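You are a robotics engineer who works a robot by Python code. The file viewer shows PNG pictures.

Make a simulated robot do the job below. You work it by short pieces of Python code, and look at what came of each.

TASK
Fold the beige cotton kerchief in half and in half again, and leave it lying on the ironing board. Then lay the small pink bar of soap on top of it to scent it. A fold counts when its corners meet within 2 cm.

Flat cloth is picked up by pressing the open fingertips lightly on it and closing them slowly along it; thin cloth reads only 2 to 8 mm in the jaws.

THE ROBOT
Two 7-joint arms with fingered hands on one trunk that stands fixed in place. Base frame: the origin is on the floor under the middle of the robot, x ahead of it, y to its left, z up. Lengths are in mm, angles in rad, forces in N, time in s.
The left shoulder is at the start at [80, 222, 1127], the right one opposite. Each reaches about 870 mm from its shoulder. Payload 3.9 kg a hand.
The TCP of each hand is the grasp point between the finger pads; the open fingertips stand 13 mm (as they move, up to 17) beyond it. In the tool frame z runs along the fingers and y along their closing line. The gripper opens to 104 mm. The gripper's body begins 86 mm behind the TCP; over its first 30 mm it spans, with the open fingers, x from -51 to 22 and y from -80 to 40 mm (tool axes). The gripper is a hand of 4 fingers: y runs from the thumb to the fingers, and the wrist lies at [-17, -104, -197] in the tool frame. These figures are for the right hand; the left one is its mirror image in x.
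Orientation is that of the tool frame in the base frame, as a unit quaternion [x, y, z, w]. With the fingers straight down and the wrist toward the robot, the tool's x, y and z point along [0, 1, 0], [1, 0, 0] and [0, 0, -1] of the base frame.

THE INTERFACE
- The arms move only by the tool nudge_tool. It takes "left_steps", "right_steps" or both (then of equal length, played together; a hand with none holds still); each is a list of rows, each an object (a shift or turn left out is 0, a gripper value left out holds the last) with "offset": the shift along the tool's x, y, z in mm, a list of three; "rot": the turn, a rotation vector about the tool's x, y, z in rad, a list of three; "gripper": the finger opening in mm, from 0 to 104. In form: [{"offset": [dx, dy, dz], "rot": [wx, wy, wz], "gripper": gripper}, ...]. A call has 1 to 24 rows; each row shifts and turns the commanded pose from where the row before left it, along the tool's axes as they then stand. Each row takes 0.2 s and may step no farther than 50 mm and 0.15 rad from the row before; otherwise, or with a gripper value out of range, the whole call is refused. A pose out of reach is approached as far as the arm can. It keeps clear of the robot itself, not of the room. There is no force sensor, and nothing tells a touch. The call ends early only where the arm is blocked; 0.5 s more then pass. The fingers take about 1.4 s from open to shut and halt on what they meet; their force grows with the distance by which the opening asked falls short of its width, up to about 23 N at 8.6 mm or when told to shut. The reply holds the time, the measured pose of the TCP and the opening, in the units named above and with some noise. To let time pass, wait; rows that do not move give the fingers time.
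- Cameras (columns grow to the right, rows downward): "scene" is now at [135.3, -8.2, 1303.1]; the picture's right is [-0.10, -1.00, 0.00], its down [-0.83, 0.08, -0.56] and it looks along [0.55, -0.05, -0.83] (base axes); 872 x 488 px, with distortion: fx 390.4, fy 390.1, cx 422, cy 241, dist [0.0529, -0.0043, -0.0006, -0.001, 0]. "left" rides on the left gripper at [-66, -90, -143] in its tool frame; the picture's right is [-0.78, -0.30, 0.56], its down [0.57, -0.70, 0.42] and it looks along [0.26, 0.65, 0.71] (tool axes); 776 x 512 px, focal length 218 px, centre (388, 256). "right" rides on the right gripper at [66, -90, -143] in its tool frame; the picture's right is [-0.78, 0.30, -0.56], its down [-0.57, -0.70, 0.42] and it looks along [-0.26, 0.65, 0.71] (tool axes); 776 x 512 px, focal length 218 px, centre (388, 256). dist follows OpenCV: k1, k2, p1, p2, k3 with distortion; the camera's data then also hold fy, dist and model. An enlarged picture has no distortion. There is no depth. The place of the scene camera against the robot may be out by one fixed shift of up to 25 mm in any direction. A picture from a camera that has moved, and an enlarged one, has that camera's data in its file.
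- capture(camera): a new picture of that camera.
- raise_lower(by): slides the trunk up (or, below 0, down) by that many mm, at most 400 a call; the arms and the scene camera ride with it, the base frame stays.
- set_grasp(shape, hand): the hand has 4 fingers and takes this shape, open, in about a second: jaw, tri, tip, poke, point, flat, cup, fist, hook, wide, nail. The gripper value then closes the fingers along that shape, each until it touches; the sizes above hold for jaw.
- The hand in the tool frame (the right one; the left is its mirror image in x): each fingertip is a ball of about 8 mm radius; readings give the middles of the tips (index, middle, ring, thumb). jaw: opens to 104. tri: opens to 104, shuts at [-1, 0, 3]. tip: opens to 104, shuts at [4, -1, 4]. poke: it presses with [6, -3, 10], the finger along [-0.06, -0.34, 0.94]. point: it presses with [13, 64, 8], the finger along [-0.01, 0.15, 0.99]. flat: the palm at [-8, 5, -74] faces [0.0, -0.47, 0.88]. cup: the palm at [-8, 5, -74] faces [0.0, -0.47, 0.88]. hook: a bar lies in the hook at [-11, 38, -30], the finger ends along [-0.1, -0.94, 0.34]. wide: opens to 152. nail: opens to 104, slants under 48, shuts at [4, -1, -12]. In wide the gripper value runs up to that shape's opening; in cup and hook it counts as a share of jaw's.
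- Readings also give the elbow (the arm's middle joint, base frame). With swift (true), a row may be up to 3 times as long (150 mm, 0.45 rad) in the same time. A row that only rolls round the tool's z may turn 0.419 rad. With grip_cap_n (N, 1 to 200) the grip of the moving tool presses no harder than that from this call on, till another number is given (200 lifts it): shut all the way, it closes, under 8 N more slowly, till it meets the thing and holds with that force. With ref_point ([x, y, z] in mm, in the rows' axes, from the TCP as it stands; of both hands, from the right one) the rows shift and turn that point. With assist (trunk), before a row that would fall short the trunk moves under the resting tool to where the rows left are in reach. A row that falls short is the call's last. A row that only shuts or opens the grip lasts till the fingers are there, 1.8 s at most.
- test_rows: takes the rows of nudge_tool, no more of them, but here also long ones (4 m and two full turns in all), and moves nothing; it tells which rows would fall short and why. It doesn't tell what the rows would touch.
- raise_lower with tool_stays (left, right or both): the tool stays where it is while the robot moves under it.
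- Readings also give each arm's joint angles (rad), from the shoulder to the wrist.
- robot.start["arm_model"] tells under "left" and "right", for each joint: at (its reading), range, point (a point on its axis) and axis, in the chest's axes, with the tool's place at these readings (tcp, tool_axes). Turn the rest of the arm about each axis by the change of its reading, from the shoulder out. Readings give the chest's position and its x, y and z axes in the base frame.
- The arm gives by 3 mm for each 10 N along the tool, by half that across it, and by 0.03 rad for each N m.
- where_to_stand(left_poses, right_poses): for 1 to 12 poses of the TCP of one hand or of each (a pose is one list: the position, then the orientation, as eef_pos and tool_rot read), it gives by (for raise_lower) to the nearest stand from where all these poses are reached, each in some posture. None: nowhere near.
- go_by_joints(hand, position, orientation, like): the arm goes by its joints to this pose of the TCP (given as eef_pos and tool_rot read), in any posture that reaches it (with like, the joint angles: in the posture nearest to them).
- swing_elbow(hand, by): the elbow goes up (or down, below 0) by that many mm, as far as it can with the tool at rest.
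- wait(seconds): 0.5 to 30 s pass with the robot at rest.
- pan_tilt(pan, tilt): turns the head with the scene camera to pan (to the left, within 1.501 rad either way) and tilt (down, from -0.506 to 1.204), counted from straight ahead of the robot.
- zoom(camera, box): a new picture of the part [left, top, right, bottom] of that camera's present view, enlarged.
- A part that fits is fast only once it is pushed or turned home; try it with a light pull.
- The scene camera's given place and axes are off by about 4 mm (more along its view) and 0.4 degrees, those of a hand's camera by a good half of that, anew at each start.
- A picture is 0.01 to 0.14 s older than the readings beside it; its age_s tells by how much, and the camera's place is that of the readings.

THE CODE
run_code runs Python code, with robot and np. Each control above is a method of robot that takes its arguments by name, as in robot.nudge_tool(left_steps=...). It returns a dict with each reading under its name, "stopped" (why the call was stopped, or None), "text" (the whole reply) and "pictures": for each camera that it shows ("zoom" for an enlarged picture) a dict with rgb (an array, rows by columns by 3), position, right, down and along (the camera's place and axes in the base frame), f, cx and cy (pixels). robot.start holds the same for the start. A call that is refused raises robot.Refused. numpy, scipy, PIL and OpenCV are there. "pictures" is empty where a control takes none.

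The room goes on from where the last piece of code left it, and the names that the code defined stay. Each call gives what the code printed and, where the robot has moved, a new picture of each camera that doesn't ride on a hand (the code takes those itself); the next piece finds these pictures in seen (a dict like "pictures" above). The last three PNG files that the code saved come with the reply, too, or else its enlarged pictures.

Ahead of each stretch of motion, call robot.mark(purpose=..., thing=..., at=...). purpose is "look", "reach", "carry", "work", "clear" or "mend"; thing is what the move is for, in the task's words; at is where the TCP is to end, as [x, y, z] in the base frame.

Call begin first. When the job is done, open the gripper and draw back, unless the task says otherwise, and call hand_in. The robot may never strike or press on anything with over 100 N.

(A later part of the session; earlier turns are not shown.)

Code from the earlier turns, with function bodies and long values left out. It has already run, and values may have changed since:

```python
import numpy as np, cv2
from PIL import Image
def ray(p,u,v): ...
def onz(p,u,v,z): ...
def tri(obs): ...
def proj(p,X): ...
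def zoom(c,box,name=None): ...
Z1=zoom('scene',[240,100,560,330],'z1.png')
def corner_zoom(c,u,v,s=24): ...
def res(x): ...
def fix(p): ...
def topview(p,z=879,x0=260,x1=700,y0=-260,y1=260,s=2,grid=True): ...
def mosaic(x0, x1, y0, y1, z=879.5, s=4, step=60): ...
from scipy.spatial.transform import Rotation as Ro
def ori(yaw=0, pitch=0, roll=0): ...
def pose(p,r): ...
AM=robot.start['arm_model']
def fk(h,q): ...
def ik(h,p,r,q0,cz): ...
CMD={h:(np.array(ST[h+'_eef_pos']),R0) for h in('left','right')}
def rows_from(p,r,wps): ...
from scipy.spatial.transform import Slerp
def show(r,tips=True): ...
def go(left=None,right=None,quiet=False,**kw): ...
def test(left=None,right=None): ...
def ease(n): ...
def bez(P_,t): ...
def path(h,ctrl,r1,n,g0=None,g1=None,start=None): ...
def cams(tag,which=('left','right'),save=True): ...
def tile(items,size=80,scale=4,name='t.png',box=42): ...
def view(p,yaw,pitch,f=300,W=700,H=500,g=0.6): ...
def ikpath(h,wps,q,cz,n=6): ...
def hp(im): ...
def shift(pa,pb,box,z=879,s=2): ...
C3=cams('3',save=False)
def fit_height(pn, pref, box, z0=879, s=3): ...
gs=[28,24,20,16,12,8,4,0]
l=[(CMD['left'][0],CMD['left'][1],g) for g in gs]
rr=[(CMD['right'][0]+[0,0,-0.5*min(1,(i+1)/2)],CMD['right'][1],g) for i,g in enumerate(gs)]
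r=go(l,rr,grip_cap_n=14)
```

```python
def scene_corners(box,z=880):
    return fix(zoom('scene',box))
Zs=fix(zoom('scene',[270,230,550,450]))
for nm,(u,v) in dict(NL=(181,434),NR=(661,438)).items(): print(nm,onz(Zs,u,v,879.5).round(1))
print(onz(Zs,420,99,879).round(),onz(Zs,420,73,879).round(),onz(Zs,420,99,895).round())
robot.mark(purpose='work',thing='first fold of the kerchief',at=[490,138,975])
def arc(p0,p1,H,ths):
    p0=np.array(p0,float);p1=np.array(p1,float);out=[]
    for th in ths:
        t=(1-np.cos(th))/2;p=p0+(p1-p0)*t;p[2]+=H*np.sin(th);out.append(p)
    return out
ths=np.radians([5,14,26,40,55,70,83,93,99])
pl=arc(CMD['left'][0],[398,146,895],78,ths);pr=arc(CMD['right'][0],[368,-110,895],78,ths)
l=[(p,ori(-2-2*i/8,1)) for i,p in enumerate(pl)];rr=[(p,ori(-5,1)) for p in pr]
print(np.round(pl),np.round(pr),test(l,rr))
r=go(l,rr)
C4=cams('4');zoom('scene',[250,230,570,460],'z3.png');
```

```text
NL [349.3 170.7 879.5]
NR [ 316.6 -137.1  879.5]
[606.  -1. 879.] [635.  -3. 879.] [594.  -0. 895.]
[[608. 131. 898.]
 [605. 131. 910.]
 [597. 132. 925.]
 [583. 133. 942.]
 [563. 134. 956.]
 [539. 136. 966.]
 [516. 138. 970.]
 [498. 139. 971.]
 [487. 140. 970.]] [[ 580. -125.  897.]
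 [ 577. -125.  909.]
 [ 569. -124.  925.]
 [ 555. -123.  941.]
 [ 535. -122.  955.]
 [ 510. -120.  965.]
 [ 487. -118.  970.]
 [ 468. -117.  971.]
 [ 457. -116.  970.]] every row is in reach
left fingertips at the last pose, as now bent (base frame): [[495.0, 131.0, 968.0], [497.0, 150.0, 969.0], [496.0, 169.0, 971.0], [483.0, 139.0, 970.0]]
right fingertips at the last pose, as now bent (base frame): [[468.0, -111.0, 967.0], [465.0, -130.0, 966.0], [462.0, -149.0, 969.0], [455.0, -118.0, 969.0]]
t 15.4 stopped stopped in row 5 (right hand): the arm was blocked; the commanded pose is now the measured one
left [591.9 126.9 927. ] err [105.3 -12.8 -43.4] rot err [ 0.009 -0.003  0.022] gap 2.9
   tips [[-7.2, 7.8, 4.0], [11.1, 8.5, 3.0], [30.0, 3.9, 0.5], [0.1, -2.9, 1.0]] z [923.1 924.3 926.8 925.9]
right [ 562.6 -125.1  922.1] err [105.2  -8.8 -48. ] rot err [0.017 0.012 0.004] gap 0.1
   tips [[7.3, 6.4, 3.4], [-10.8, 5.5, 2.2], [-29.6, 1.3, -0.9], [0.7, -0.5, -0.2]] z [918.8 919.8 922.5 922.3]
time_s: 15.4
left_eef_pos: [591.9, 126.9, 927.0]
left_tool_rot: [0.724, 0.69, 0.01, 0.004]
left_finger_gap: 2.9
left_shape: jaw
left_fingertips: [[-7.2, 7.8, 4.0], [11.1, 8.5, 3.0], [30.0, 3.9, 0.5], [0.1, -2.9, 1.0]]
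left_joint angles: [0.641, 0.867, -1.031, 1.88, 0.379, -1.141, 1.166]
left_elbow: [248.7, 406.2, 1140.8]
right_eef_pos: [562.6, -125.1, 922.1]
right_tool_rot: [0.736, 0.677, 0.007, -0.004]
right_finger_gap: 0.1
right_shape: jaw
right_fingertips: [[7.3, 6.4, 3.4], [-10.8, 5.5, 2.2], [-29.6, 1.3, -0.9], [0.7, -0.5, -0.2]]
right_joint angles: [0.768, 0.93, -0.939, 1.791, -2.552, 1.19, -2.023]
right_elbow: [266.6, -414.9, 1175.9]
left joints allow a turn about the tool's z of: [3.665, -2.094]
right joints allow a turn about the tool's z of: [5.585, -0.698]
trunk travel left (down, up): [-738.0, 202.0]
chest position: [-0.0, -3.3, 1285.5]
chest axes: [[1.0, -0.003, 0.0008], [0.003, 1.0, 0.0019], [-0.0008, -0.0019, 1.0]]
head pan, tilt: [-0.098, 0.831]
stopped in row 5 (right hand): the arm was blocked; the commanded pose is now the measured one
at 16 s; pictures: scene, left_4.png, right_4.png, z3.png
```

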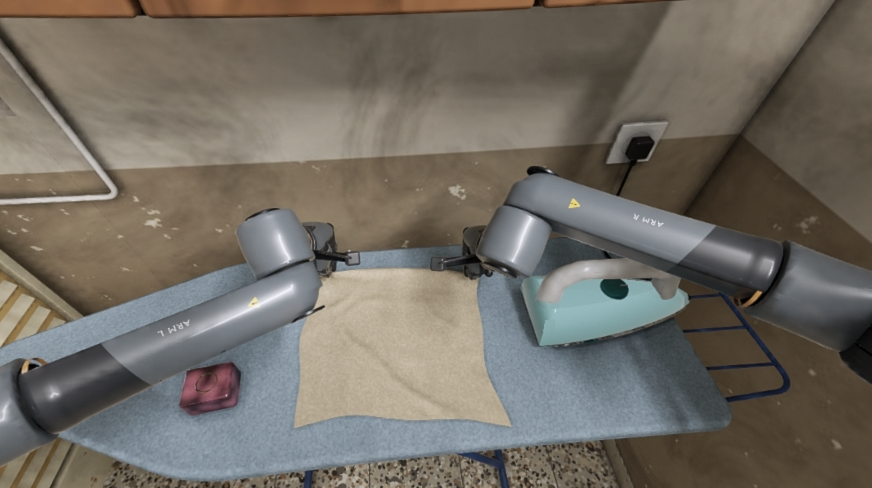

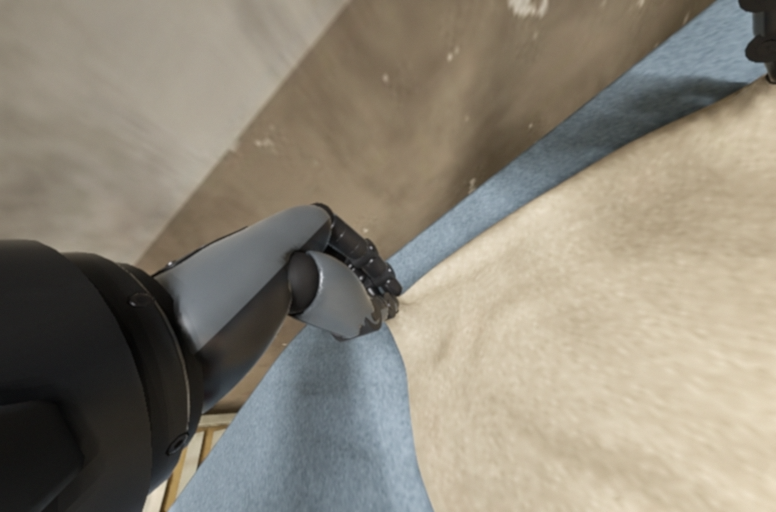

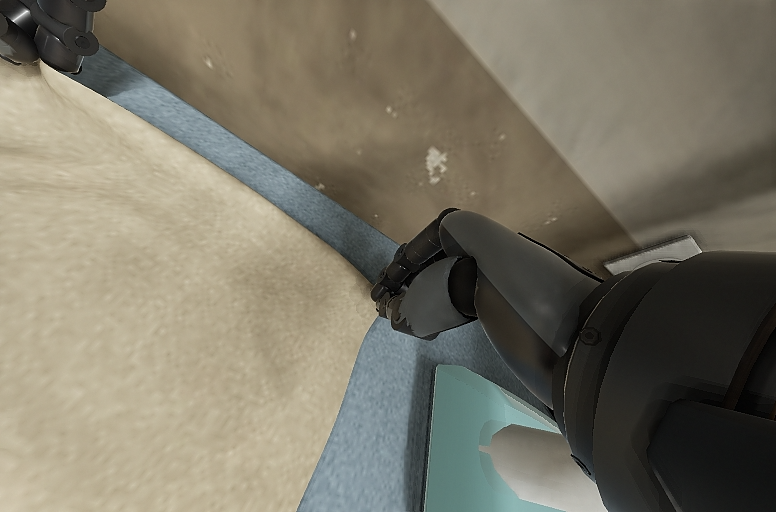

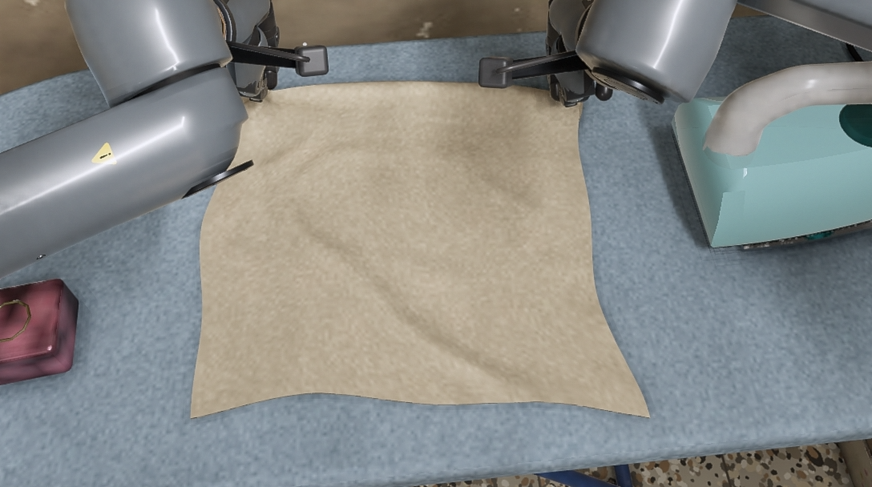

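```python
for h in('left','right'): CMD[h]=(np.array(r[h+'_eef_pos']),Ro.from_quat(r[h+'_tool_rot']))
robot.mark(purpose='look',thing='what blocks the right elbow',at=[563,-125,922])
r=robot.pan_tilt(pan=-1.05,tilt=0.7);show(r);print(r['chest position'],r['chest axes'],r['right_elbow'],r['right_joint angles'])
```

```text
t 17.5 stopped None
left [593.2 132.5 926.1] err [ 1.3  5.6 -0.9] rot err [-0.001  0.001  0.004] gap 2.9
   tips [[-7.2, 7.8, 4.0], [11.1, 8.5, 3.0], [30.0, 3.9, 0.5], [0.1, -2.9, 1.0]] z [922.2 923.3 925.9 925. ]
right [ 564.4 -123.2  922.8] err [1.8 1.9 0.7] rot err [-0.006  0.     0.003] gap 0.1
   tips [[7.3, 6.4, 3.4], [-11.3, 4.6, 2.8], [-29.9, 4.1, 0.7], [0.7, -0.5, -0.2]] z [919.5 919.9 921.8 923. ]
[-0.0, 0.1, 1285.3] [[1.0, 0.0, -0.0002], [0.0, 1.0, 0.0], [0.0002, 0.0, 1.0]] [268.6, -419.4, 1175.3] [0.768, 0.934, -0.939, 1.792, -2.55, 1.19, -2.025]
at 17 s; pictures: scene
```

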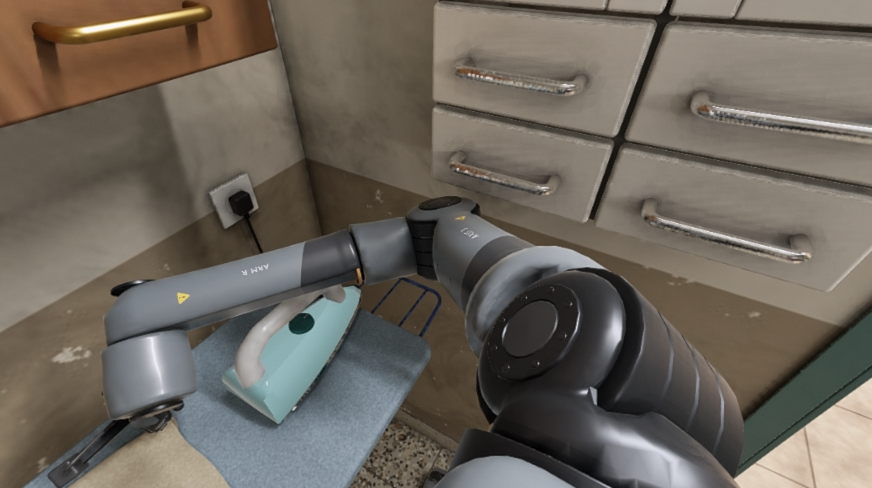

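```python
S3=fix(seen['scene']);print(S3['position'],proj(S3,np.array(r['right_elbow'])))
for z in(1220,1240,1260):
    print(z,[onz(S3,u,v,z).round().tolist() for u,v in[(432,180),(590,224),(835,288)]])
o,d=ray(S3,305,160);print('room corner',(o+d*(742-o[0])/d[0]).round())
o,d=ray(S3,277,45);print('front cab right end',onz(S3,277,45,1362).round(),onz(S3,0,127,1362).round())
zoom('scene',[360,120,620,290],'z1.png')
qr=np.array(r['right_joint angles'])
print(fk('right',qr)[2].round()+[0,0,1285])
for q in ([1.24302, 1.12312, -0.67597, 1.71863, -1.96699, 1.56521, -2.38395],[1.004, 1.042, -0.883, 1.84, -2.271, 1.36, -2.096],qr):
    m=AM['right'];
    q2=np.array(q).copy();a=fk('right',q2)[2]
    ax=np.cross(a[3]-a[1],a[5]-a[3]);print(ax/np.linalg.norm(ax))
```

```text
[ 102.70795626  -73.44320429 1487.62339683] [[443.6433035  235.07457307]]
1220 [[310.0, -463.0, 1220.0], [112.0, -468.0, 1220.0], [-93.0, -476.0, 1220.0]]
1240 [[295.0, -434.0, 1240.0], [112.0, -438.0, 1240.0], [-78.0, -446.0, 1240.0]]
1260 [[279.0, -405.0, 1260.0], [111.0, -409.0, 1260.0], [-64.0, -416.0, 1260.0]]
room corner [ 742. -648. 1045.]
front cab right end [ 503. -430. 1362.] [ 496. -164. 1362.]
[[  70. -154. 1285.]
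 [  84. -221. 1291.]
 [ 133. -285. 1258.]
 [ 268. -416. 1177.]
 [ 357. -347. 1161.]
 [ 458. -134. 1118.]
 [ 491. -136. 1074.]]
[-0.29636299 -0.23048128  0.92684808]
[ 0.13685792 -0.10279313  0.98524285]
[ 0.43756522 -0.10538427  0.89298983]
at 17 s; pictures: z1.png
```

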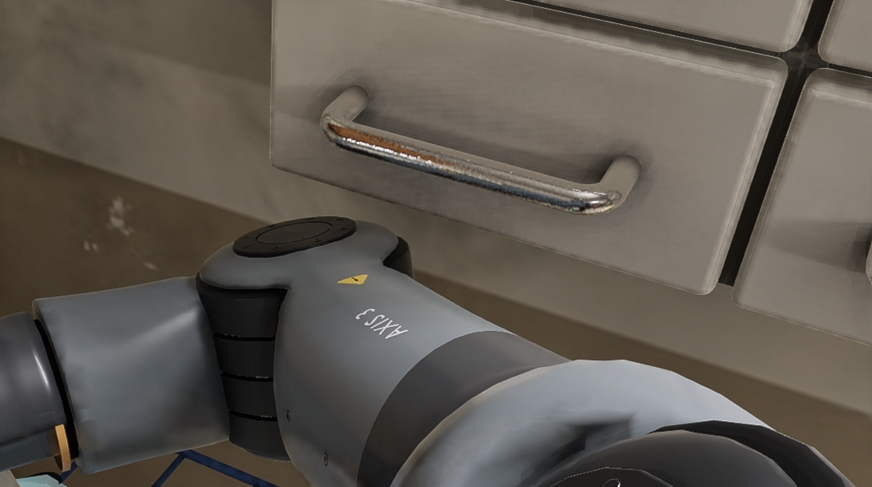

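```python
def follow(h,q,p0,r0,wps,cz,sub=3):
    out=[];rg=np.array(AM[h]['range'])
    for w in wps:
        sl=Slerp([0,1],Ro.concatenate([r0,w[1]]))
        for t in np.arange(1,sub+1)/sub:
            q,e=ik(h,np.array(p0)*(1-t)+np.array(w[0])*t,sl(t),q,cz)
        out.append((q,e,fk(h,q)[2][3]+[0,0,cz]));p0,r0=w[0],w[1]
    return out
# check the predictor on moves already made
o=follow('right',np.array([1.004,1.042,-0.883,1.84,-2.271,1.36,-2.096]),[579,-126,937],ori(-5),[([578,-120,935-116],ori(-5)),([580,-125,891-116],ori(-5,1)),([564,-123,923-116],ori(-5,1))],1170.6,6)
print([(a[0].round(2),(a[2]+[0,0,116]).round()) for a in o])
def nullscan(h,p,r,q0,cz):
    rg=np.array(AM[h]['range']);pp=np.array(p)-[0,0,cz];sols=[]
    # slide along the self-motion, ignoring limits
    def solve(q):
        for _ in range(20):
            a,b,_2=fk(h,q);e=np.r_[pp-a,200*Ro.from_matrix(r.as_matrix()@b.T).as_rotvec()]
            J=np.zeros((6,7))
            for i in range(7):
                d=q.copy();d[i]+=1e-5;a2,b2,_2=fk(h,d);J[:,i]=np.r_[a2-a,200*Ro.from_matrix(b2@b.T).as_rotvec()]/1e-5
            if np.linalg.norm(e)<0.05:break
            dq=np.linalg.pinv(J)@e;q=q+dq*min(1,0.3/np.abs(dq).max())
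        return q,np.linalg.svd(J)[2][-1]
    qs,n0=solve(np.array(q0,float))
    for sg in(1,-1):
        q=qs.copy();n=n0*sg
        for k in range(22):
            q,n2=solve(q+0.08*n);n=n2*np.sign(n2@n)
            if np.all(q>rg[:,0]+.03) and np.all(q<rg[:,1]-.03): sols.append((q,fk(h,q)[2][3]+[0,0,cz]))
    return sols
for cz in(1180,1220,1250,1285):
  for p in([460,-117,960],[368,-110,895],[320,-108,895]):
    for a in[(-5,0,0),(-5,-10,0),(-5,0,-15),(-5,0,15),(10,0,0)]:
        s=nullscan('right',p,ori(*a),[0.5,0.9,-1.0,2.2,-2.7,1.4,-1.7],cz)
        if s:
            b=min(s,key=lambda x:x[1][2]);print(cz,p,a,b[1].round(),b[0].round(2))
        else: print(cz,p,a,None)
```

```text
[(array([ 0.87,  0.93, -1.01,  1.74, -2.49,  1.19, -2.01]), array([ 285., -409., 1197.])), (array([ 0.82,  0.9 , -1.05,  1.68, -2.59,  1.1 , -1.98]), array([ 280., -404., 1179.])), (array([ 0.83,  0.95, -1.02,  1.8 , -2.55,  1.18, -1.96]), array([ 277., -415., 1193.]))]
1180 [460, -117, 960] (-5, 0, 0) [ 197. -355.  952.] [ 0.34  0.53 -0.22  2.33 -2.8   1.89 -2.49]
1180 [460, -117, 960] (-5, -10, 0) [ 230. -363.  977.] [ 0.46  0.58 -0.24  2.18 -2.61  1.97 -2.42]
1180 [460, -117, 960] (-5, 0, -15) [ 282. -398. 1066.] [ 0.78  0.84 -0.66  2.22 -2.59  1.96 -2.16]
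1180 [460, -117, 960] (-5, 0, 15) [ 134. -301.  907.] [ 0.11  0.28  0.01  2.36 -2.77  1.74 -2.66]
1180 [460, -117, 960] (10, 0, 0) [ 163. -301.  915.] [ 0.21  0.29 -0.06  2.33 -2.82  1.83 -2.96]
1180 [368, -110, 895] (-5, 0, 0) None
1180 [368, -110, 895] (-5, -10, 0) [ 124. -362.  930.] [ 0.08  0.53 -0.3   2.47 -2.82  1.91 -2.43]
1180 [368, -110, 895] (-5, 0, -15) [ 277. -411. 1078.] [ 0.81  0.93 -1.    2.43 -2.62  1.95 -1.8 ]
1180 [368, -110, 895] (-5, 0, 15) None
1180 [368, -110, 895] (10, 0, 0) None
1180 [320, -108, 895] (-5, 0, 0) None
1180 [320, -108, 895] (-5, -10, 0) None
1180 [320, -108, 895] (-5, 0, -15) [ 348. -348. 1234.] [ 1.56  0.89 -1.66  2.48 -2.24  1.73 -1.18]
1180 [320, -108, 895] (-5, 0, 15) None
1180 [320, -108, 895] (10, 0, 0) None
1220 [460, -117, 960] (-5, 0, 0) [ 175. -369.  990.] [ 0.26  0.58 -0.28  2.31 -2.82  1.76 -2.44]
1220 [460, -117, 960] (-5, -10, 0) [ 188. -327.  974.] [ 0.3   0.41 -0.19  2.2  -2.83  1.93 -2.59]
1220 [460, -117, 960] (-5, 0, -15) [ 248. -384. 1049.] [ 0.57  0.72 -0.59  2.23 -2.82  1.94 -2.29]
1220 [460, -117, 960] (-5, 0, 15) [ 101. -301.  942.] [ 0.    0.27 -0.03  2.34 -2.8   1.61 -2.69]
1220 [460, -117, 960] (10, 0, 0) [ 135. -316.  952.] [ 0.11  0.34 -0.11  2.3  -2.82  1.69 -2.93]
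1220 [368, -110, 895] (-5, 0, 0) [ 219. -458. 1125.] [ 0.62  1.13 -0.96  2.48 -2.67  1.55 -1.69]
1220 [368, -110, 895] (-5, -10, 0) [ 112. -384.  982.] [ 0.05  0.63 -0.38  2.41 -2.82  1.76 -2.35]
1220 [368, -110, 895] (-5, 0, -15) [ 244. -411. 1074.] [ 0.62  0.87 -0.97  2.4  -2.82  1.91 -1.9 ]
1220 [368, -110, 895] (-5, 0, 15) None
1220 [368, -110, 895] (10, 0, 0) [ 276. -439. 1272.] [ 1.43  1.27 -1.74  2.48 -2.55  1.12 -1.47]
1220 [320, -108, 895] (-5, 0, 0) None
1220 [320, -108, 895] (-5, -10, 0) [ 309. -402. 1293.] [ 1.59  1.12 -1.85  2.48 -2.3   1.24 -1.17]
1220 [320, -108, 895] (-5, 0, -15) [ 291. -400. 1126.] [ 0.91  0.91 -1.29  2.48 -2.68  1.95 -1.56]
1220 [320, -108, 895] (-5, 0, 15) None
1220 [320, -108, 895] (10, 0, 0) None
1250 [460, -117, 960] (-5, 0, 0) [ 170. -390. 1032.] [ 0.25  0.67 -0.37  2.27 -2.8   1.66 -2.35]
1250 [460, -117, 960] (-5, -10, 0) [ 174. -339. 1003.] [ 0.25  0.45 -0.24  2.17 -2.82  1.83 -2.56]
1250 [460, -117, 960] (-5, 0, -15) [ 248. -395. 1090.] [ 0.59  0.78 -0.69  2.2  -2.8   1.85 -2.2 ]
1250 [460, -117, 960] (-5, 0, 15) [  79. -299.  970.] [-0.07  0.27 -0.06  2.3  -2.82  1.5  -2.71]
1250 [460, -117, 960] (10, 0, 0) [ 119. -330.  984.] [ 0.06  0.4  -0.16  2.27 -2.82  1.58 -2.9 ]
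1250 [368, -110, 895] (-5, 0, 0) [ 180. -453. 1108.] [ 0.38  1.04 -0.84  2.44 -2.82  1.52 -1.82]
1250 [368, -110, 895] (-5, -10, 0) [ 114. -402. 1025.] [ 0.06  0.71 -0.47  2.36 -2.81  1.66 -2.27]
1250 [368, -110, 895] (-5, 0, -15) [ 260. -411. 1122.] [ 0.72  0.9  -1.14  2.34 -2.81  1.83 -1.77]
1250 [368, -110, 895] (-5, 0, 15) [   6. -399. 1027.] [-0.32  0.69 -0.27  2.45 -2.83  1.2  -2.34]
1250 [368, -110, 895] (10, 0, 0) [  73. -426. 1042.] [-0.09  0.82 -0.43  2.44 -2.83  1.34 -2.47]
1250 [320, -108, 895] (-5, 0, 0) None
1250 [320, -108, 895] (-5, -10, 0) [ 137. -444. 1072.] [ 0.17  0.94 -0.66  2.48 -2.74  1.63 -1.98]
1250 [320, -108, 895] (-5, 0, -15) [ 268. -405. 1126.] [ 0.77  0.89 -1.27  2.44 -2.82  1.92 -1.63]
1250 [320, -108, 895] (-5, 0, 15) None
1250 [320, -108, 895] (10, 0, 0) None
1285 [460, -117, 960] (-5, 0, 0) [ 168. -406. 1080.] [ 0.26  0.75 -0.47  2.23 -2.81  1.55 -2.26]
1285 [460, -117, 960] (-5, -10, 0) [ 160. -349. 1038.] [ 0.21  0.5  -0.3   2.13 -2.82  1.72 -2.52]
1285 [460, -117, 960] (-5, 0, -15) [ 244. -398. 1124.] [ 0.58  0.8  -0.78  2.16 -2.83  1.77 -2.14]
1285 [460, -117, 960] (-5, 0, 15) [  63. -311. 1008.] [-0.12  0.32 -0.1   2.25 -2.82  1.38 -2.69]
1285 [460, -117, 960] (10, 0, 0) [ 104. -342. 1022.] [ 0.02  0.44 -0.21  2.22 -2.82  1.47 -2.86]
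1285 [368, -110, 895] (-5, 0, 0) [ 233. -449. 1187.] [ 0.69  1.09 -1.23  2.37 -2.82  1.43 -1.56]
1285 [368, -110, 895] (-5, -10, 0) [ 119. -415. 1072.] [ 0.08  0.78 -0.57  2.3  -2.82  1.54 -2.18]
1285 [368, -110, 895] (-5, 0, -15) [ 277. -403. 1170.] [ 0.82  0.89 -1.32  2.27 -2.81  1.74 -1.64]
1285 [368, -110, 895] (-5, 0, 15) None
1285 [368, -110, 895] (10, 0, 0) [ 132. -461. 1128.] [ 0.16  1.04 -0.73  2.37 -2.83  1.22 -2.16]
1285 [320, -108, 895] (-5, 0, 0) [ 281. -426. 1228.] [ 1.01  1.06 -1.62  2.46 -2.83  1.5  -1.25]
1285 [320, -108, 895] (-5, -10, 0) [ 125. -441. 1101.] [ 0.13  0.93 -0.72  2.42 -2.82  1.54 -1.98]
1285 [320, -108, 895] (-5, 0, -15) [ 286. -393. 1172.] [ 0.87  0.86 -1.46  2.36 -2.82  1.83 -1.5 ]
1285 [320, -108, 895] (-5, 0, 15) None
1285 [320, -108, 895] (10, 0, 0) [ 329. -383. 1315.] [ 1.47  0.98 -2.04  2.47 -2.83  1.23 -1.11]
at 17 s; pictures: none, as the robot has not moved
```

```python
cz=1285
for p,As in[([564,-123,923],[(-5,1,0)]),([368,-110,897],[(10,0,0),(10,0,8),(5,0,10),(15,0,5),(10,-5,5),(15,0,10),(20,0,0),(5,-5,5)]),([340,-108,897],[(10,0,8),(10,-5,8),(15,-5,5)]),([300,-108,897],[(10,-10,8),(10,-15,5),(15,-10,5),(10,-20,5)])]:
    for a in As:
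        s=nullscan('right',p,ori(*a),[0.3,0.9,-0.7,2.2,-2.7,1.3,-2.1],cz)
        if s:
            b=min(s,key=lambda x:x[1][2]);print(p,a,b[1].round(),b[0].round(2))
        else: print(p,a,None)
```

```text
[564, -123, 923] (-5, 1, 0) [ 213. -374. 1079.] [ 0.41  0.64 -0.49  1.83 -2.82  1.34 -2.37]
[368, -110, 897] (10, 0, 0) [ 129. -460. 1126.] [ 0.15  1.03 -0.71  2.38 -2.83  1.23 -2.18]
[368, -110, 897] (10, 0, 8) [ -32. -323. 1031.] [-0.43  0.39 -0.2   2.34 -2.81  1.16 -2.97]
[368, -110, 897] (5, 0, 10) [ -26. -344. 1038.] [-0.41  0.47 -0.23  2.35 -2.83  1.14 -2.78]
[368, -110, 897] (15, 0, 5) [ -10. -357. 1039.] [-0.36  0.52 -0.25  2.33 -2.77  1.16 -2.94]
[368, -110, 897] (10, -5, 5) [  10. -352. 1031.] [-0.29  0.5  -0.27  2.32 -2.82  1.31 -2.82]
[368, -110, 897] (15, 0, 10) [ -11. -365. 1044.] [-0.37  0.55 -0.21  2.3  -2.64  1.1  -2.94]
[368, -110, 897] (20, 0, 0) [   7. -374. 1044.] [-0.3   0.58 -0.3   2.34 -2.8   1.18 -2.95]
[368, -110, 897] (5, -5, 5) [  40. -392. 1050.] [-0.19  0.66 -0.36  2.34 -2.83  1.32 -2.55]
[340, -108, 897] (10, 0, 8) [ -57. -333. 1045.] [-0.52  0.44 -0.23  2.41 -2.83  1.12 -2.93]
[340, -108, 897] (10, -5, 8) [ -40. -323. 1034.] [-0.46  0.4  -0.21  2.38 -2.82  1.26 -2.94]
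[340, -108, 897] (15, -5, 5) [ -24. -343. 1036.] [-0.4   0.47 -0.24  2.38 -2.8   1.28 -2.97]
[300, -108, 897] (10, -10, 8) [ -59. -329. 1044.] [-0.52  0.43 -0.23  2.45 -2.82  1.34 -2.91]
[300, -108, 897] (10, -15, 5) [ -20. -345. 1036.] [-0.39  0.48 -0.29  2.43 -2.83  1.49 -2.82]
[300, -108, 897] (15, -10, 5) [ -41. -348. 1045.] [-0.46  0.49 -0.27  2.45 -2.81  1.36 -2.93]
[300, -108, 897] (10, -20, 5) [   0. -338. 1027.] [-0.32  0.44 -0.28  2.38 -2.81  1.61 -2.82]
at 17 s; pictures: none, as the robot has not moved
```

```python
robot.mark(purpose='mend',thing='right elbow down, clear of the drawer cabinet',at=[564,-123,923])
r=robot.swing_elbow(hand='right',by=-75);show(r);print(r['right_elbow'],r['right_joint angles'])
robot.mark(purpose='look',thing='kerchief',at=[564,-123,923])
r=robot.pan_tilt(pan=0.0,tilt=1.05);show(r);print(r['right_elbow'],r['right_joint angles'],r['left_elbow'],r['chest position'])
zoom('left',[340,240,460,360],'z1.png');zoom('right',[320,240,440,360],'z2.png');
```

```text
t 18.5 stopped None
left [593.  132.8 926.2] err [ 1.1  5.9 -0.8] rot err [-0.001  0.001  0.004] gap 2.9
   tips [[-7.2, 7.8, 4.0], [11.1, 8.5, 3.0], [30.0, 3.9, 0.5], [0.1, -2.9, 1.0]] z [922.3 923.4 926.  925.1]
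right [ 563.8 -122.5  922.8] err [1.2 2.6 0.7] rot err [-0.006  0.003  0.003] gap 0.1
   tips [[7.3, 6.4, 3.4], [-11.3, 4.6, 2.8], [-29.9, 4.1, 0.7], [0.7, -0.5, -0.2]] z [919.5 919.9 921.8 923. ]
[226.7, -390.3, 1100.3] [0.476, 0.721, -0.569, 1.81, -2.731, 1.309, -2.3]
t 20.2 stopped None
left [593.2 132.6 926.2] err [ 1.3  5.7 -0.8] rot err [-0.001  0.001  0.004] gap 2.9
   tips [[-7.2, 7.8, 4.0], [11.1, 8.5, 3.0], [30.0, 3.9, 0.5], [0.1, -2.9, 1.0]] z [922.3 923.4 926.  925.1]
right [ 563.7 -122.3  922.3] err [1.1 2.8 0.2] rot err [-0.006  0.     0.003] gap 0.1
   tips [[7.3, 6.4, 3.4], [-11.3, 4.6, 2.8], [-29.9, 4.1, 0.7], [0.7, -0.5, -0.2]] z [919.  919.4 921.3 922.5]
[226.7, -390.3, 1100.3] [0.478, 0.723, -0.572, 1.812, -2.731, 1.309, -2.297] [248.1, 408.6, 1142.6] [-0.0, 0.1, 1285.6]
at 20 s; pictures: scene, z1.png, z2.png
```

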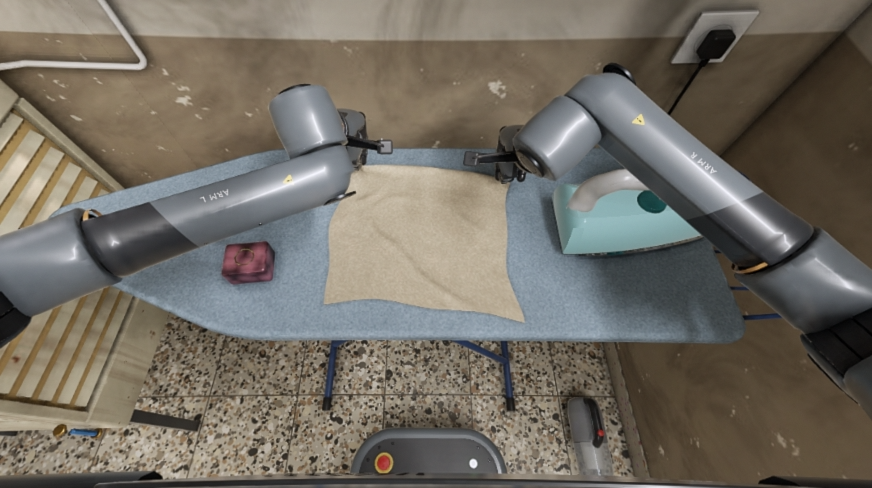

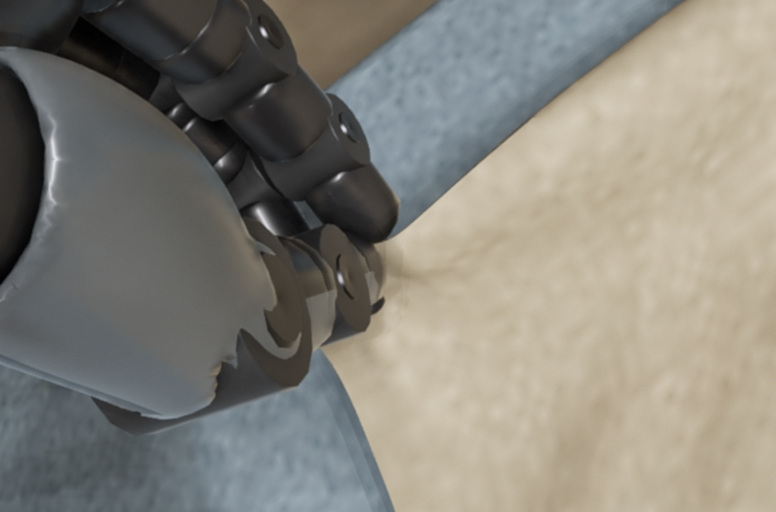

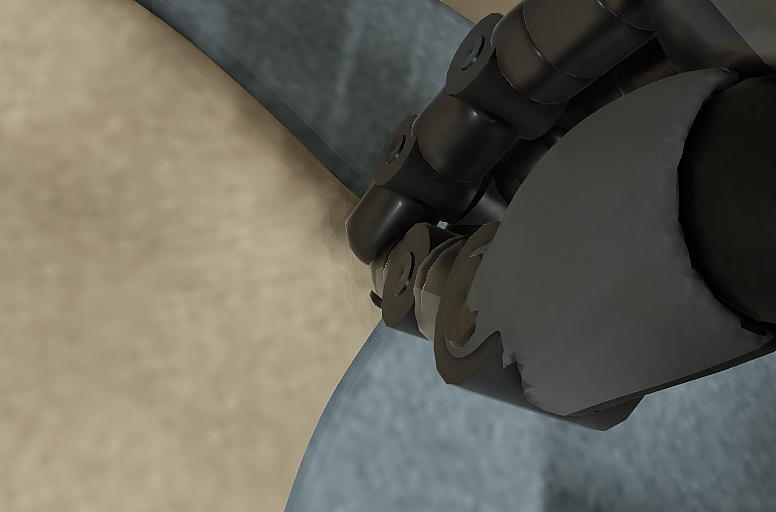

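```python
def rebase(r):
    for h in('left','right'): CMD[h]=(np.array(r[h+'_eef_pos']),Ro.from_quat(r[h+'_tool_rot']))
rebase(r)
robot.mark(purpose='work',thing='first fold of the kerchief',at=[465,142,965])
l=path('left',[[560,135,975],[510,139,978],[465,142,962]],ori(-6,1),9)
rr=path('right',[[530,-120,973],[480,-116,978],[434,-113,962]],ori(11,-1,7),9)
o=follow('right',np.array(r['right_joint angles']),*CMD['right'],rr,1285.5)
for a in o[::2]: print(a[0].round(2),round(a[1],1),a[2].round())
t=test(l,rr);print(t)
if 'every row' in t and max(a[2][2] for a in o)<1150:
    r=go(l,rr);print(r['right_elbow'],r['right_joint angles'],r['left_elbow'],r['chest position'])
    C5=cams('5');zoom('scene',[280,130,580,350],'z3.png')
```

```text
[ 0.47  0.74 -0.56  1.84 -2.71  1.32 -2.31] 0.0 [ 224. -393. 1102.]
[ 0.44  0.8  -0.52  1.96 -2.62  1.34 -2.33] 0.0 [ 212. -410. 1109.]
[ 0.36  0.88 -0.48  2.09 -2.54  1.32 -2.36] 0.0 [ 190. -429. 1116.]
[ 0.27  0.95 -0.45  2.2  -2.48  1.26 -2.38] 0.0 [ 163. -446. 1121.]
[ 0.2   0.99 -0.45  2.25 -2.46  1.21 -2.4 ] 0.0 [ 147. -454. 1125.]
every row is in reach
left fingertips at the last pose, as now bent (base frame): [[473.0, 133.0, 958.0], [474.0, 151.0, 959.0], [472.0, 171.0, 962.0], [462.0, 142.0, 961.0]]
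right fingertips at the last pose, as now bent (base frame): [[439.0, -105.0, 960.0], [441.0, -123.0, 957.0], [444.0, -142.0, 958.0], [434.0, -114.0, 962.0]]
t 22.5 stopped None
left [463.6 141.  965.7] err [-1.4 -1.   3.7] rot err [ 0.003 -0.005  0.004] gap 2.9
   tips [[-7.2, 7.8, 4.0], [11.1, 8.5, 3.0], [30.0, 3.9, 0.5], [0.1, -2.9, 1.0]] z [961.8 962.9 965.4 964.6]
right [ 433.4 -113.1  960.1] err [-0.6 -0.1 -1.9] rot err [-0.     0.004 -0.003] gap 0.1
   tips [[7.3, 6.4, 3.4], [-11.3, 4.6, 2.8], [-29.9, 4.1, 0.7], [0.7, -0.5, -0.2]] z [957.5 955.8 955.7 960.4]
[148.0, -455.1, 1125.7] [0.201, 0.99, -0.449, 2.244, -2.459, 1.204, -2.393] [179.2, 466.3, 1165.6] [-0.2, 0.1, 1285.8]
at 23 s; pictures: scene, left_5.png, right_5.png, z3.png
```

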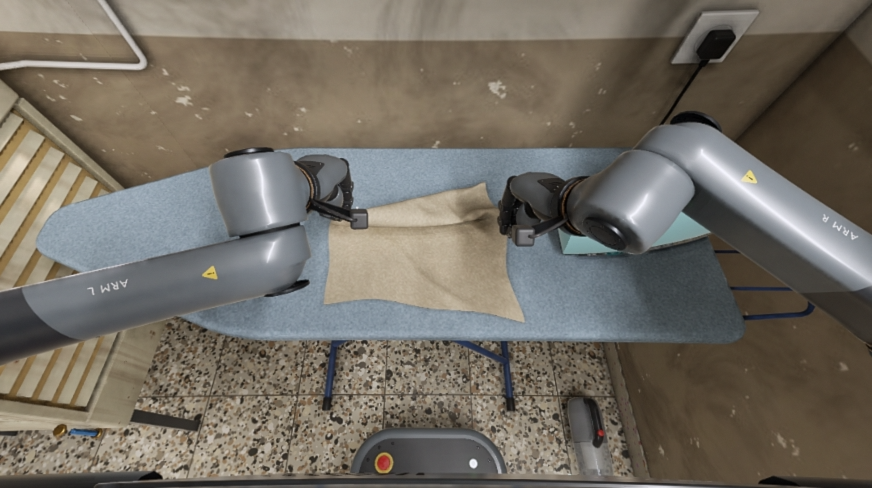

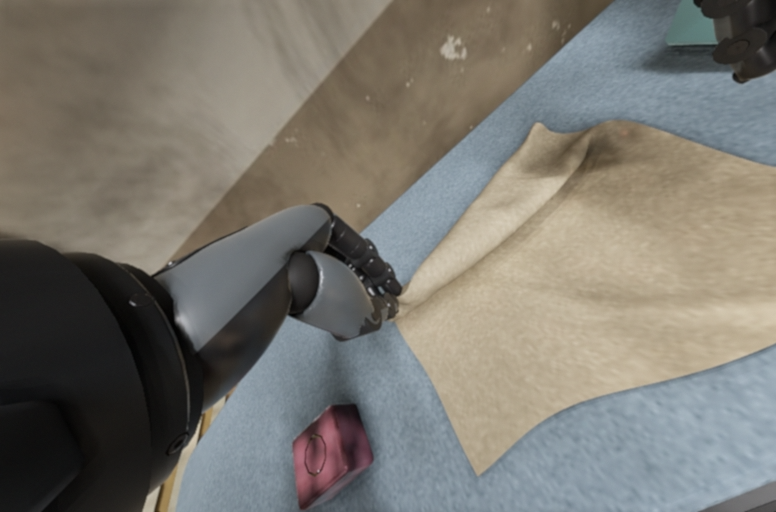

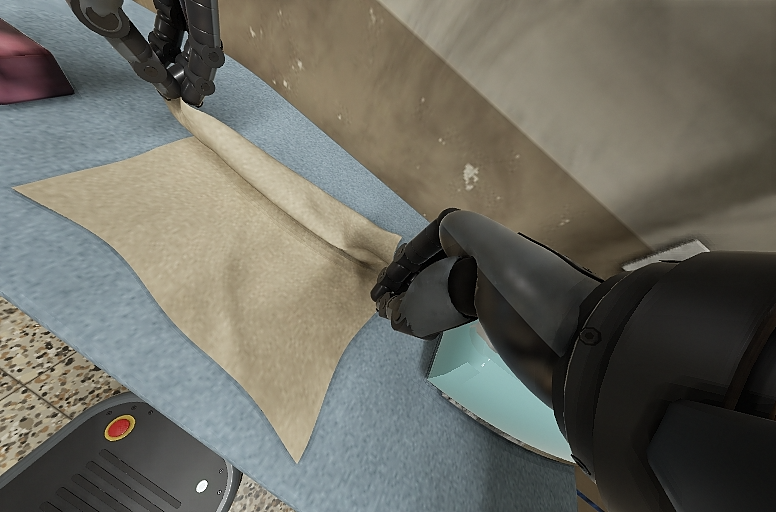

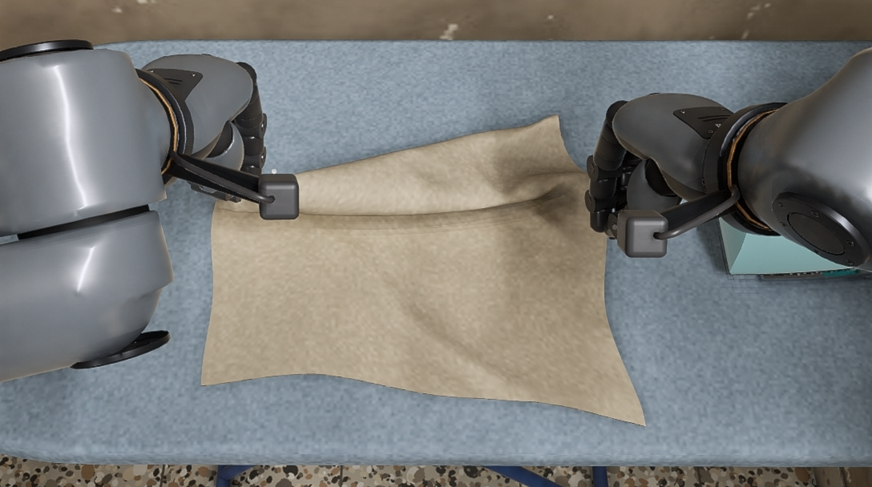

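```python
ZA=zoom('right',[130,50,260,170],'z1.png');ZB_=zoom('left',[490,90,670,220],'z2.png');ZC=fix(zoom('scene',[420,160,540,250],'z3.png'))
print(tri([(C5['left'],538,122),(C5['right'],402,237),(fix(seen['scene']),485,183)]))
```

```text
(array([575.34373804, -96.93010936, 894.31300721]), [2.1670967207954392, 0.8337247965325901, 1.7199508802017986])
at 23 s; pictures: z1.png, z2.png, z3.png
```

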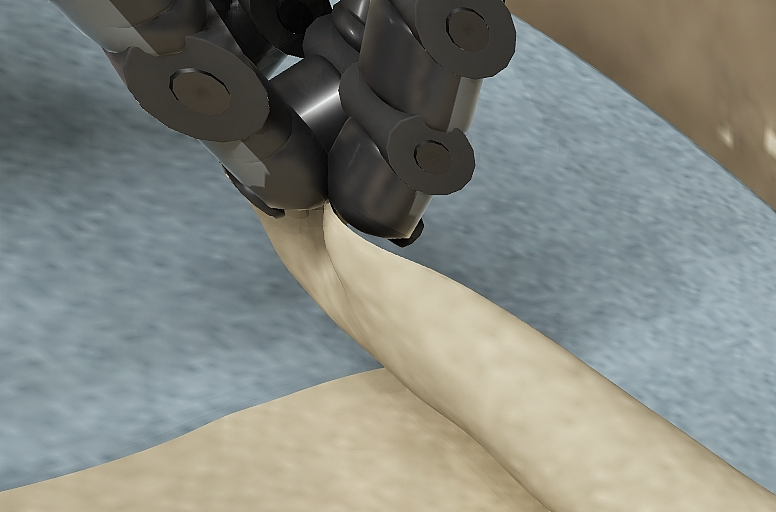

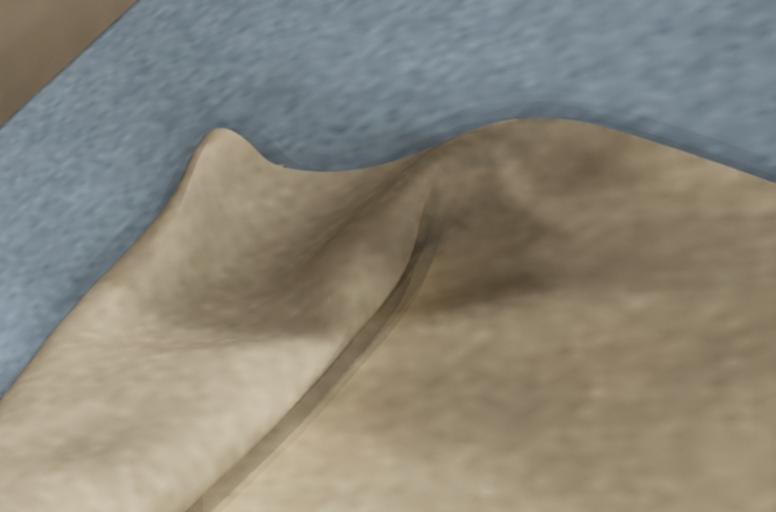

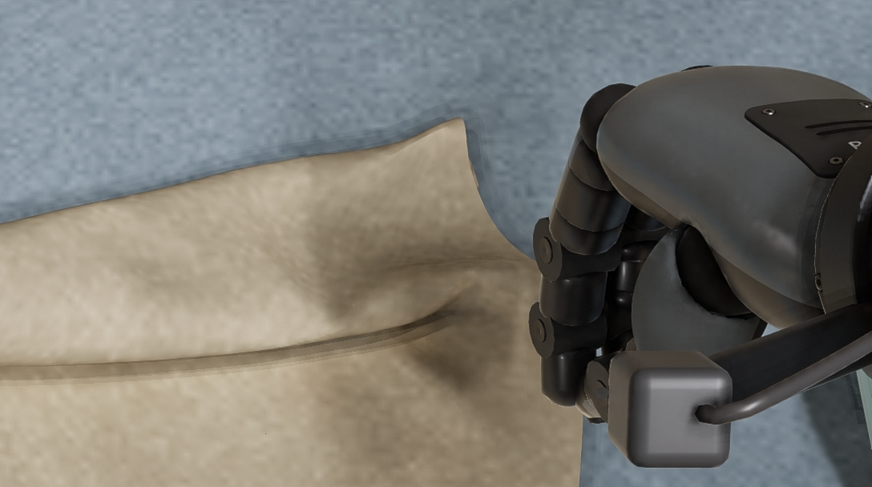

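```python
def sweep(views,box,zs,s=1.5,win=9):
    best=None;sc=[]
    for z in zs:
        I=[]
        for p in views:
            t=topview(p,z,*box,s,False).astype(np.float32)
            ok=((t[...,0]-t[...,2])>12)&(t.mean(2)>50)
            g=t.mean(2);g=cv2.GaussianBlur(g,(0,0),0.9)-cv2.GaussianBlur(g,(0,0),4)
            I.append((g*ok,ok.astype(np.float32)))
        num=0;den=1e-6
        for i in range(len(I)):
            for j in range(i):
                a,oa=I[i];b,ob_=I[j];m=oa*ob_
                B=lambda x:cv2.GaussianBlur(x,(0,0),win*0.6)
                n=B(a*b*m)/np.sqrt(B(a*a*m)*B(b*b*m)+1e-4);w=(B(m)>0.6)*m
                num=num+n*w;den=den+w
        sc.append(num/np.maximum(den,1.5))
    sc=np.array(sc);return np.array(zs)[sc.argmax(0)],sc.max(0)
VS=fix(zoom('scene',[310,160,540,330]));VL=zoom('left',[390,100,720,330]);VR=zoom('right',[150,90,420,330])
box=(420,620,-160,170)
Hh,sc=sweep([VS,VL,VR],box,np.arange(876,970,1.5))
def hshow(Hh,sc,box,s=1.5,lo=876,hi=940,name='t.png',k=2,th=0.3):
    im=cv2.applyColorMap(np.clip((Hh-lo)/(hi-lo)*255,0,255).astype(np.uint8),cv2.COLORMAP_JET)[...,::-1].copy();im[sc<th]=0
    im=cv2.resize(im,None,fx=k,fy=k,interpolation=cv2.INTER_NEAREST)
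    for x in range(box[0]+20,box[1],20):
        for y in range(box[2]+20,box[3],20):
            i,j=int((box[1]-x)*s),int((box[3]-y)*s)
            if sc[i,j]>th: cv2.putText(im,str(int(Hh[i,j]-880)),(j*k-6,i*k+4),0,0.4,(255,255,255),1)
        cv2.putText(im,str(x),(0,int((box[1]-x)*s*k)+4),0,0.4,(255,255,0),1)
    for y in range(box[2]+20,box[3],20): cv2.putText(im,str(y),(int((box[3]-y)*s*k)-12,10),0,0.4,(255,255,0),1)
    Image.fromarray(im).save(name)
hshow(Hh,sc,box)
Image.fromarray(topview(VS,882,290,640,-170,190,2.5)).save('top.png')
```

```text
at 23 s; pictures: t.png, top.png
```

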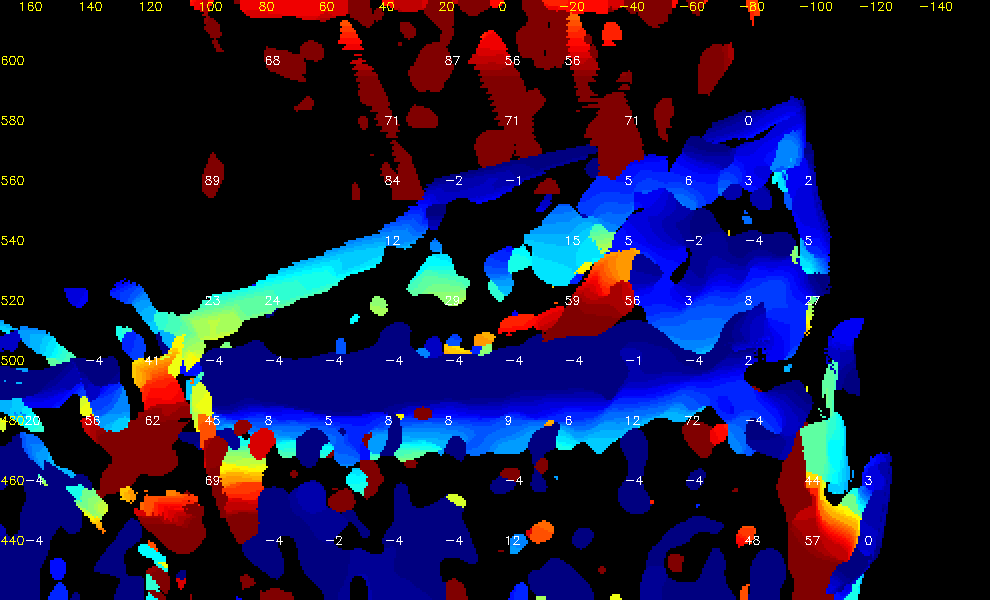

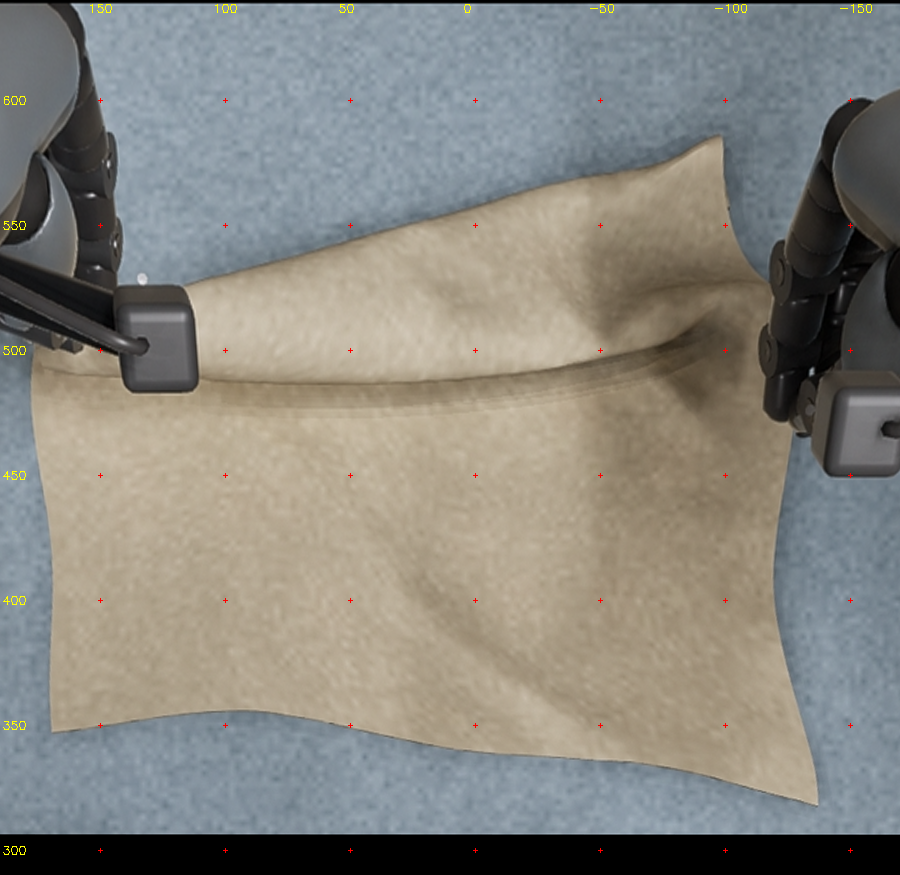

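```python
robot.mark(purpose='mend',thing='slipped far right corner of the kerchief',at=[564,-80,891])
rr=path('right',[[520,-92,975],[564,-80,960],[564,-80,912]],ori(12,0,0),9)
gs=[12,26,38,46,46,46,46,46,46]
rr=[(p,o_,g) for (p,o_,_),g in zip(rr,gs)]
o=follow('right',np.array(r['right_joint angles']),*CMD['right'],rr,1285.5)
for a in o[::2]: print(a[0].round(2),round(a[1],1),a[2].round())
t=test(None,rr);print(t)
if 'every row' in t and max(a[2][2] for a in o)<1150:
    r=go(None,rr);print(r['right_elbow'],r['right_joint angles'])
    C6=cams('6',save=False);ZB_=zoom('left',[490,60,690,220],'z2.png');ZA=zoom('right',[290,220,470,400],'z1.png')
```

```text
[ 0.25  0.96 -0.47  2.2  -2.46  1.22 -2.41] 0.0 [ 160. -448. 1123.]
[ 0.39  0.86 -0.51  2.05 -2.48  1.25 -2.47] 0.0 [ 198. -424. 1116.]
[ 0.5   0.77 -0.57  1.88 -2.52  1.24 -2.52] 0.0 [ 229. -399. 1112.]
[ 0.53  0.71 -0.62  1.77 -2.57  1.19 -2.54] 0.0 [ 240. -384. 1107.]
[ 0.53  0.69 -0.64  1.73 -2.61  1.16 -2.55] 0.0 [ 239. -379. 1102.]
every row is in reach
right fingertips at the last pose, as now bent (base frame): [[569.0, -73.0, 909.0], [571.0, -91.0, 909.0], [574.0, -109.0, 912.0], [564.0, -81.0, 912.0]]
t 24.7 stopped None
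left [464.  140.3 963.6] err [-1.  -1.7  1.6] rot err [ 0.003 -0.005  0.004] gap 2.9
   tips [[-7.2, 7.8, 4.0], [11.1, 8.5, 3.0], [30.0, 3.9, 0.5], [0.1, -2.9, 1.0]] z [959.7 960.8 963.3 962.5]
right [566.4 -82.1 913.1] err [ 2.4 -2.1  1.1] rot err [ 0.001  0.002 -0.004] gap 45.9
   tips [[9.8, 30.8, 3.5], [-10.1, 31.1, 3.1], [-32.3, 31.4, 0.3], [-0.3, -31.9, 3.0]] z [909.6 909.9 912.7 910.1]
[246.7, -384.8, 1114.0] [0.567, 0.73, -0.686, 1.726, -2.583, 1.141, -2.512]
at 25 s; pictures: scene, z2.png, z1.png
```

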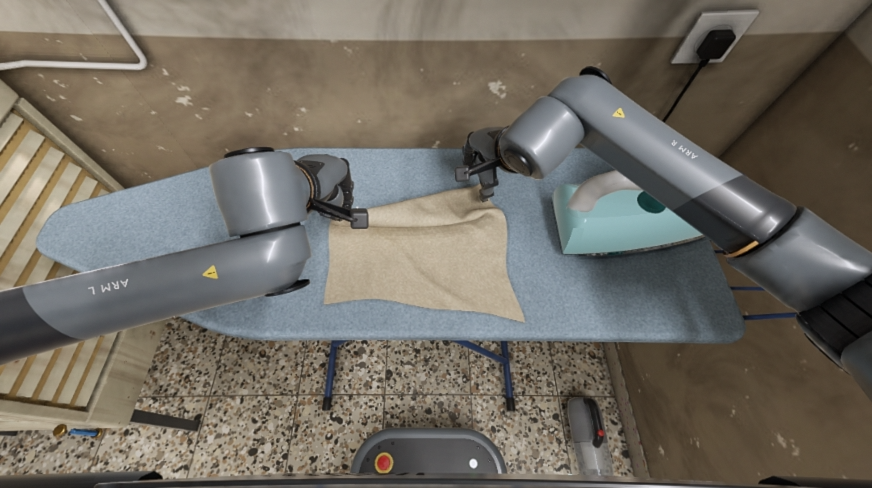

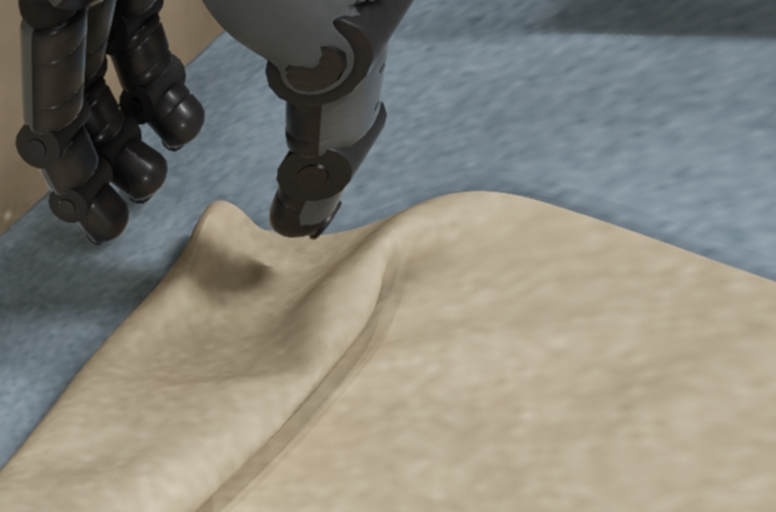

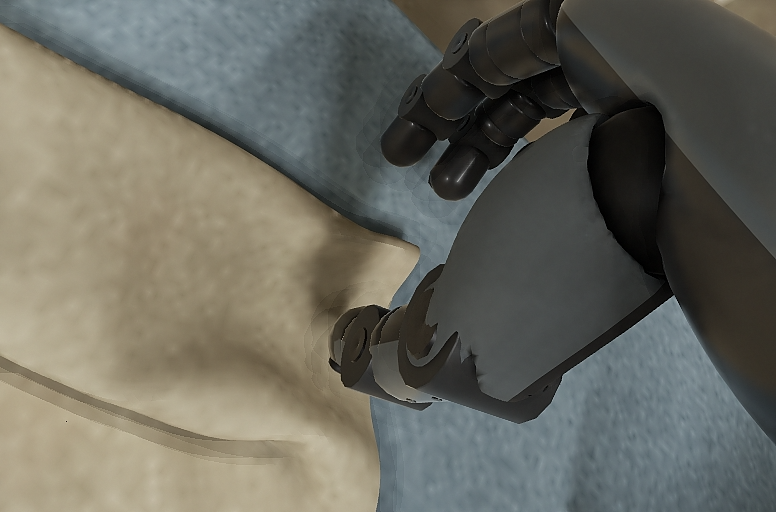

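```python
robot.mark(purpose='mend',thing='slipped far right corner of the kerchief',at=[563,-79,890])
rr=path('right',[[563,-79,890.3]],ori(12,-0.5,0),4)
rr+=[(rr[-1][0]+[0,0,-0.8*min(1,i/8)],rr[-1][1],g) for i,g in enumerate([46,41,36,31,26,21,16,12,8,4,0])]
r=go(None,rr,grip_cap_n=14);print(r['right_elbow'])
ZB_=zoom('left',[490,60,690,220],'z2.png');ZA=zoom('right',[290,220,470,400],'z1.png')
```

```text
t 28.3 stopped None
left [463.8 140.4 963.6] err [-1.2 -1.6  1.6] rot err [ 0.003 -0.005  0.004] gap 2.9
   tips [[-7.2, 7.8, 4.0], [11.1, 8.5, 3.0], [30.0, 3.9, 0.5], [0.1, -2.9, 1.0]] z [959.7 960.8 963.3 962.5]
right [563.6 -78.6 890.3] err [0.6 0.4 0.8] rot err [ 0.007  0.    -0.001] gap 9.7
   tips [[8.0, 10.7, 3.3], [-10.5, 9.8, 2.0], [-30.3, 7.8, -0.2], [0.9, -3.1, 0.0]] z [887.  888.2 890.2 890.3]
[242.1, -381.6, 1106.8]
at 28 s; pictures: scene, z2.png, z1.png
```

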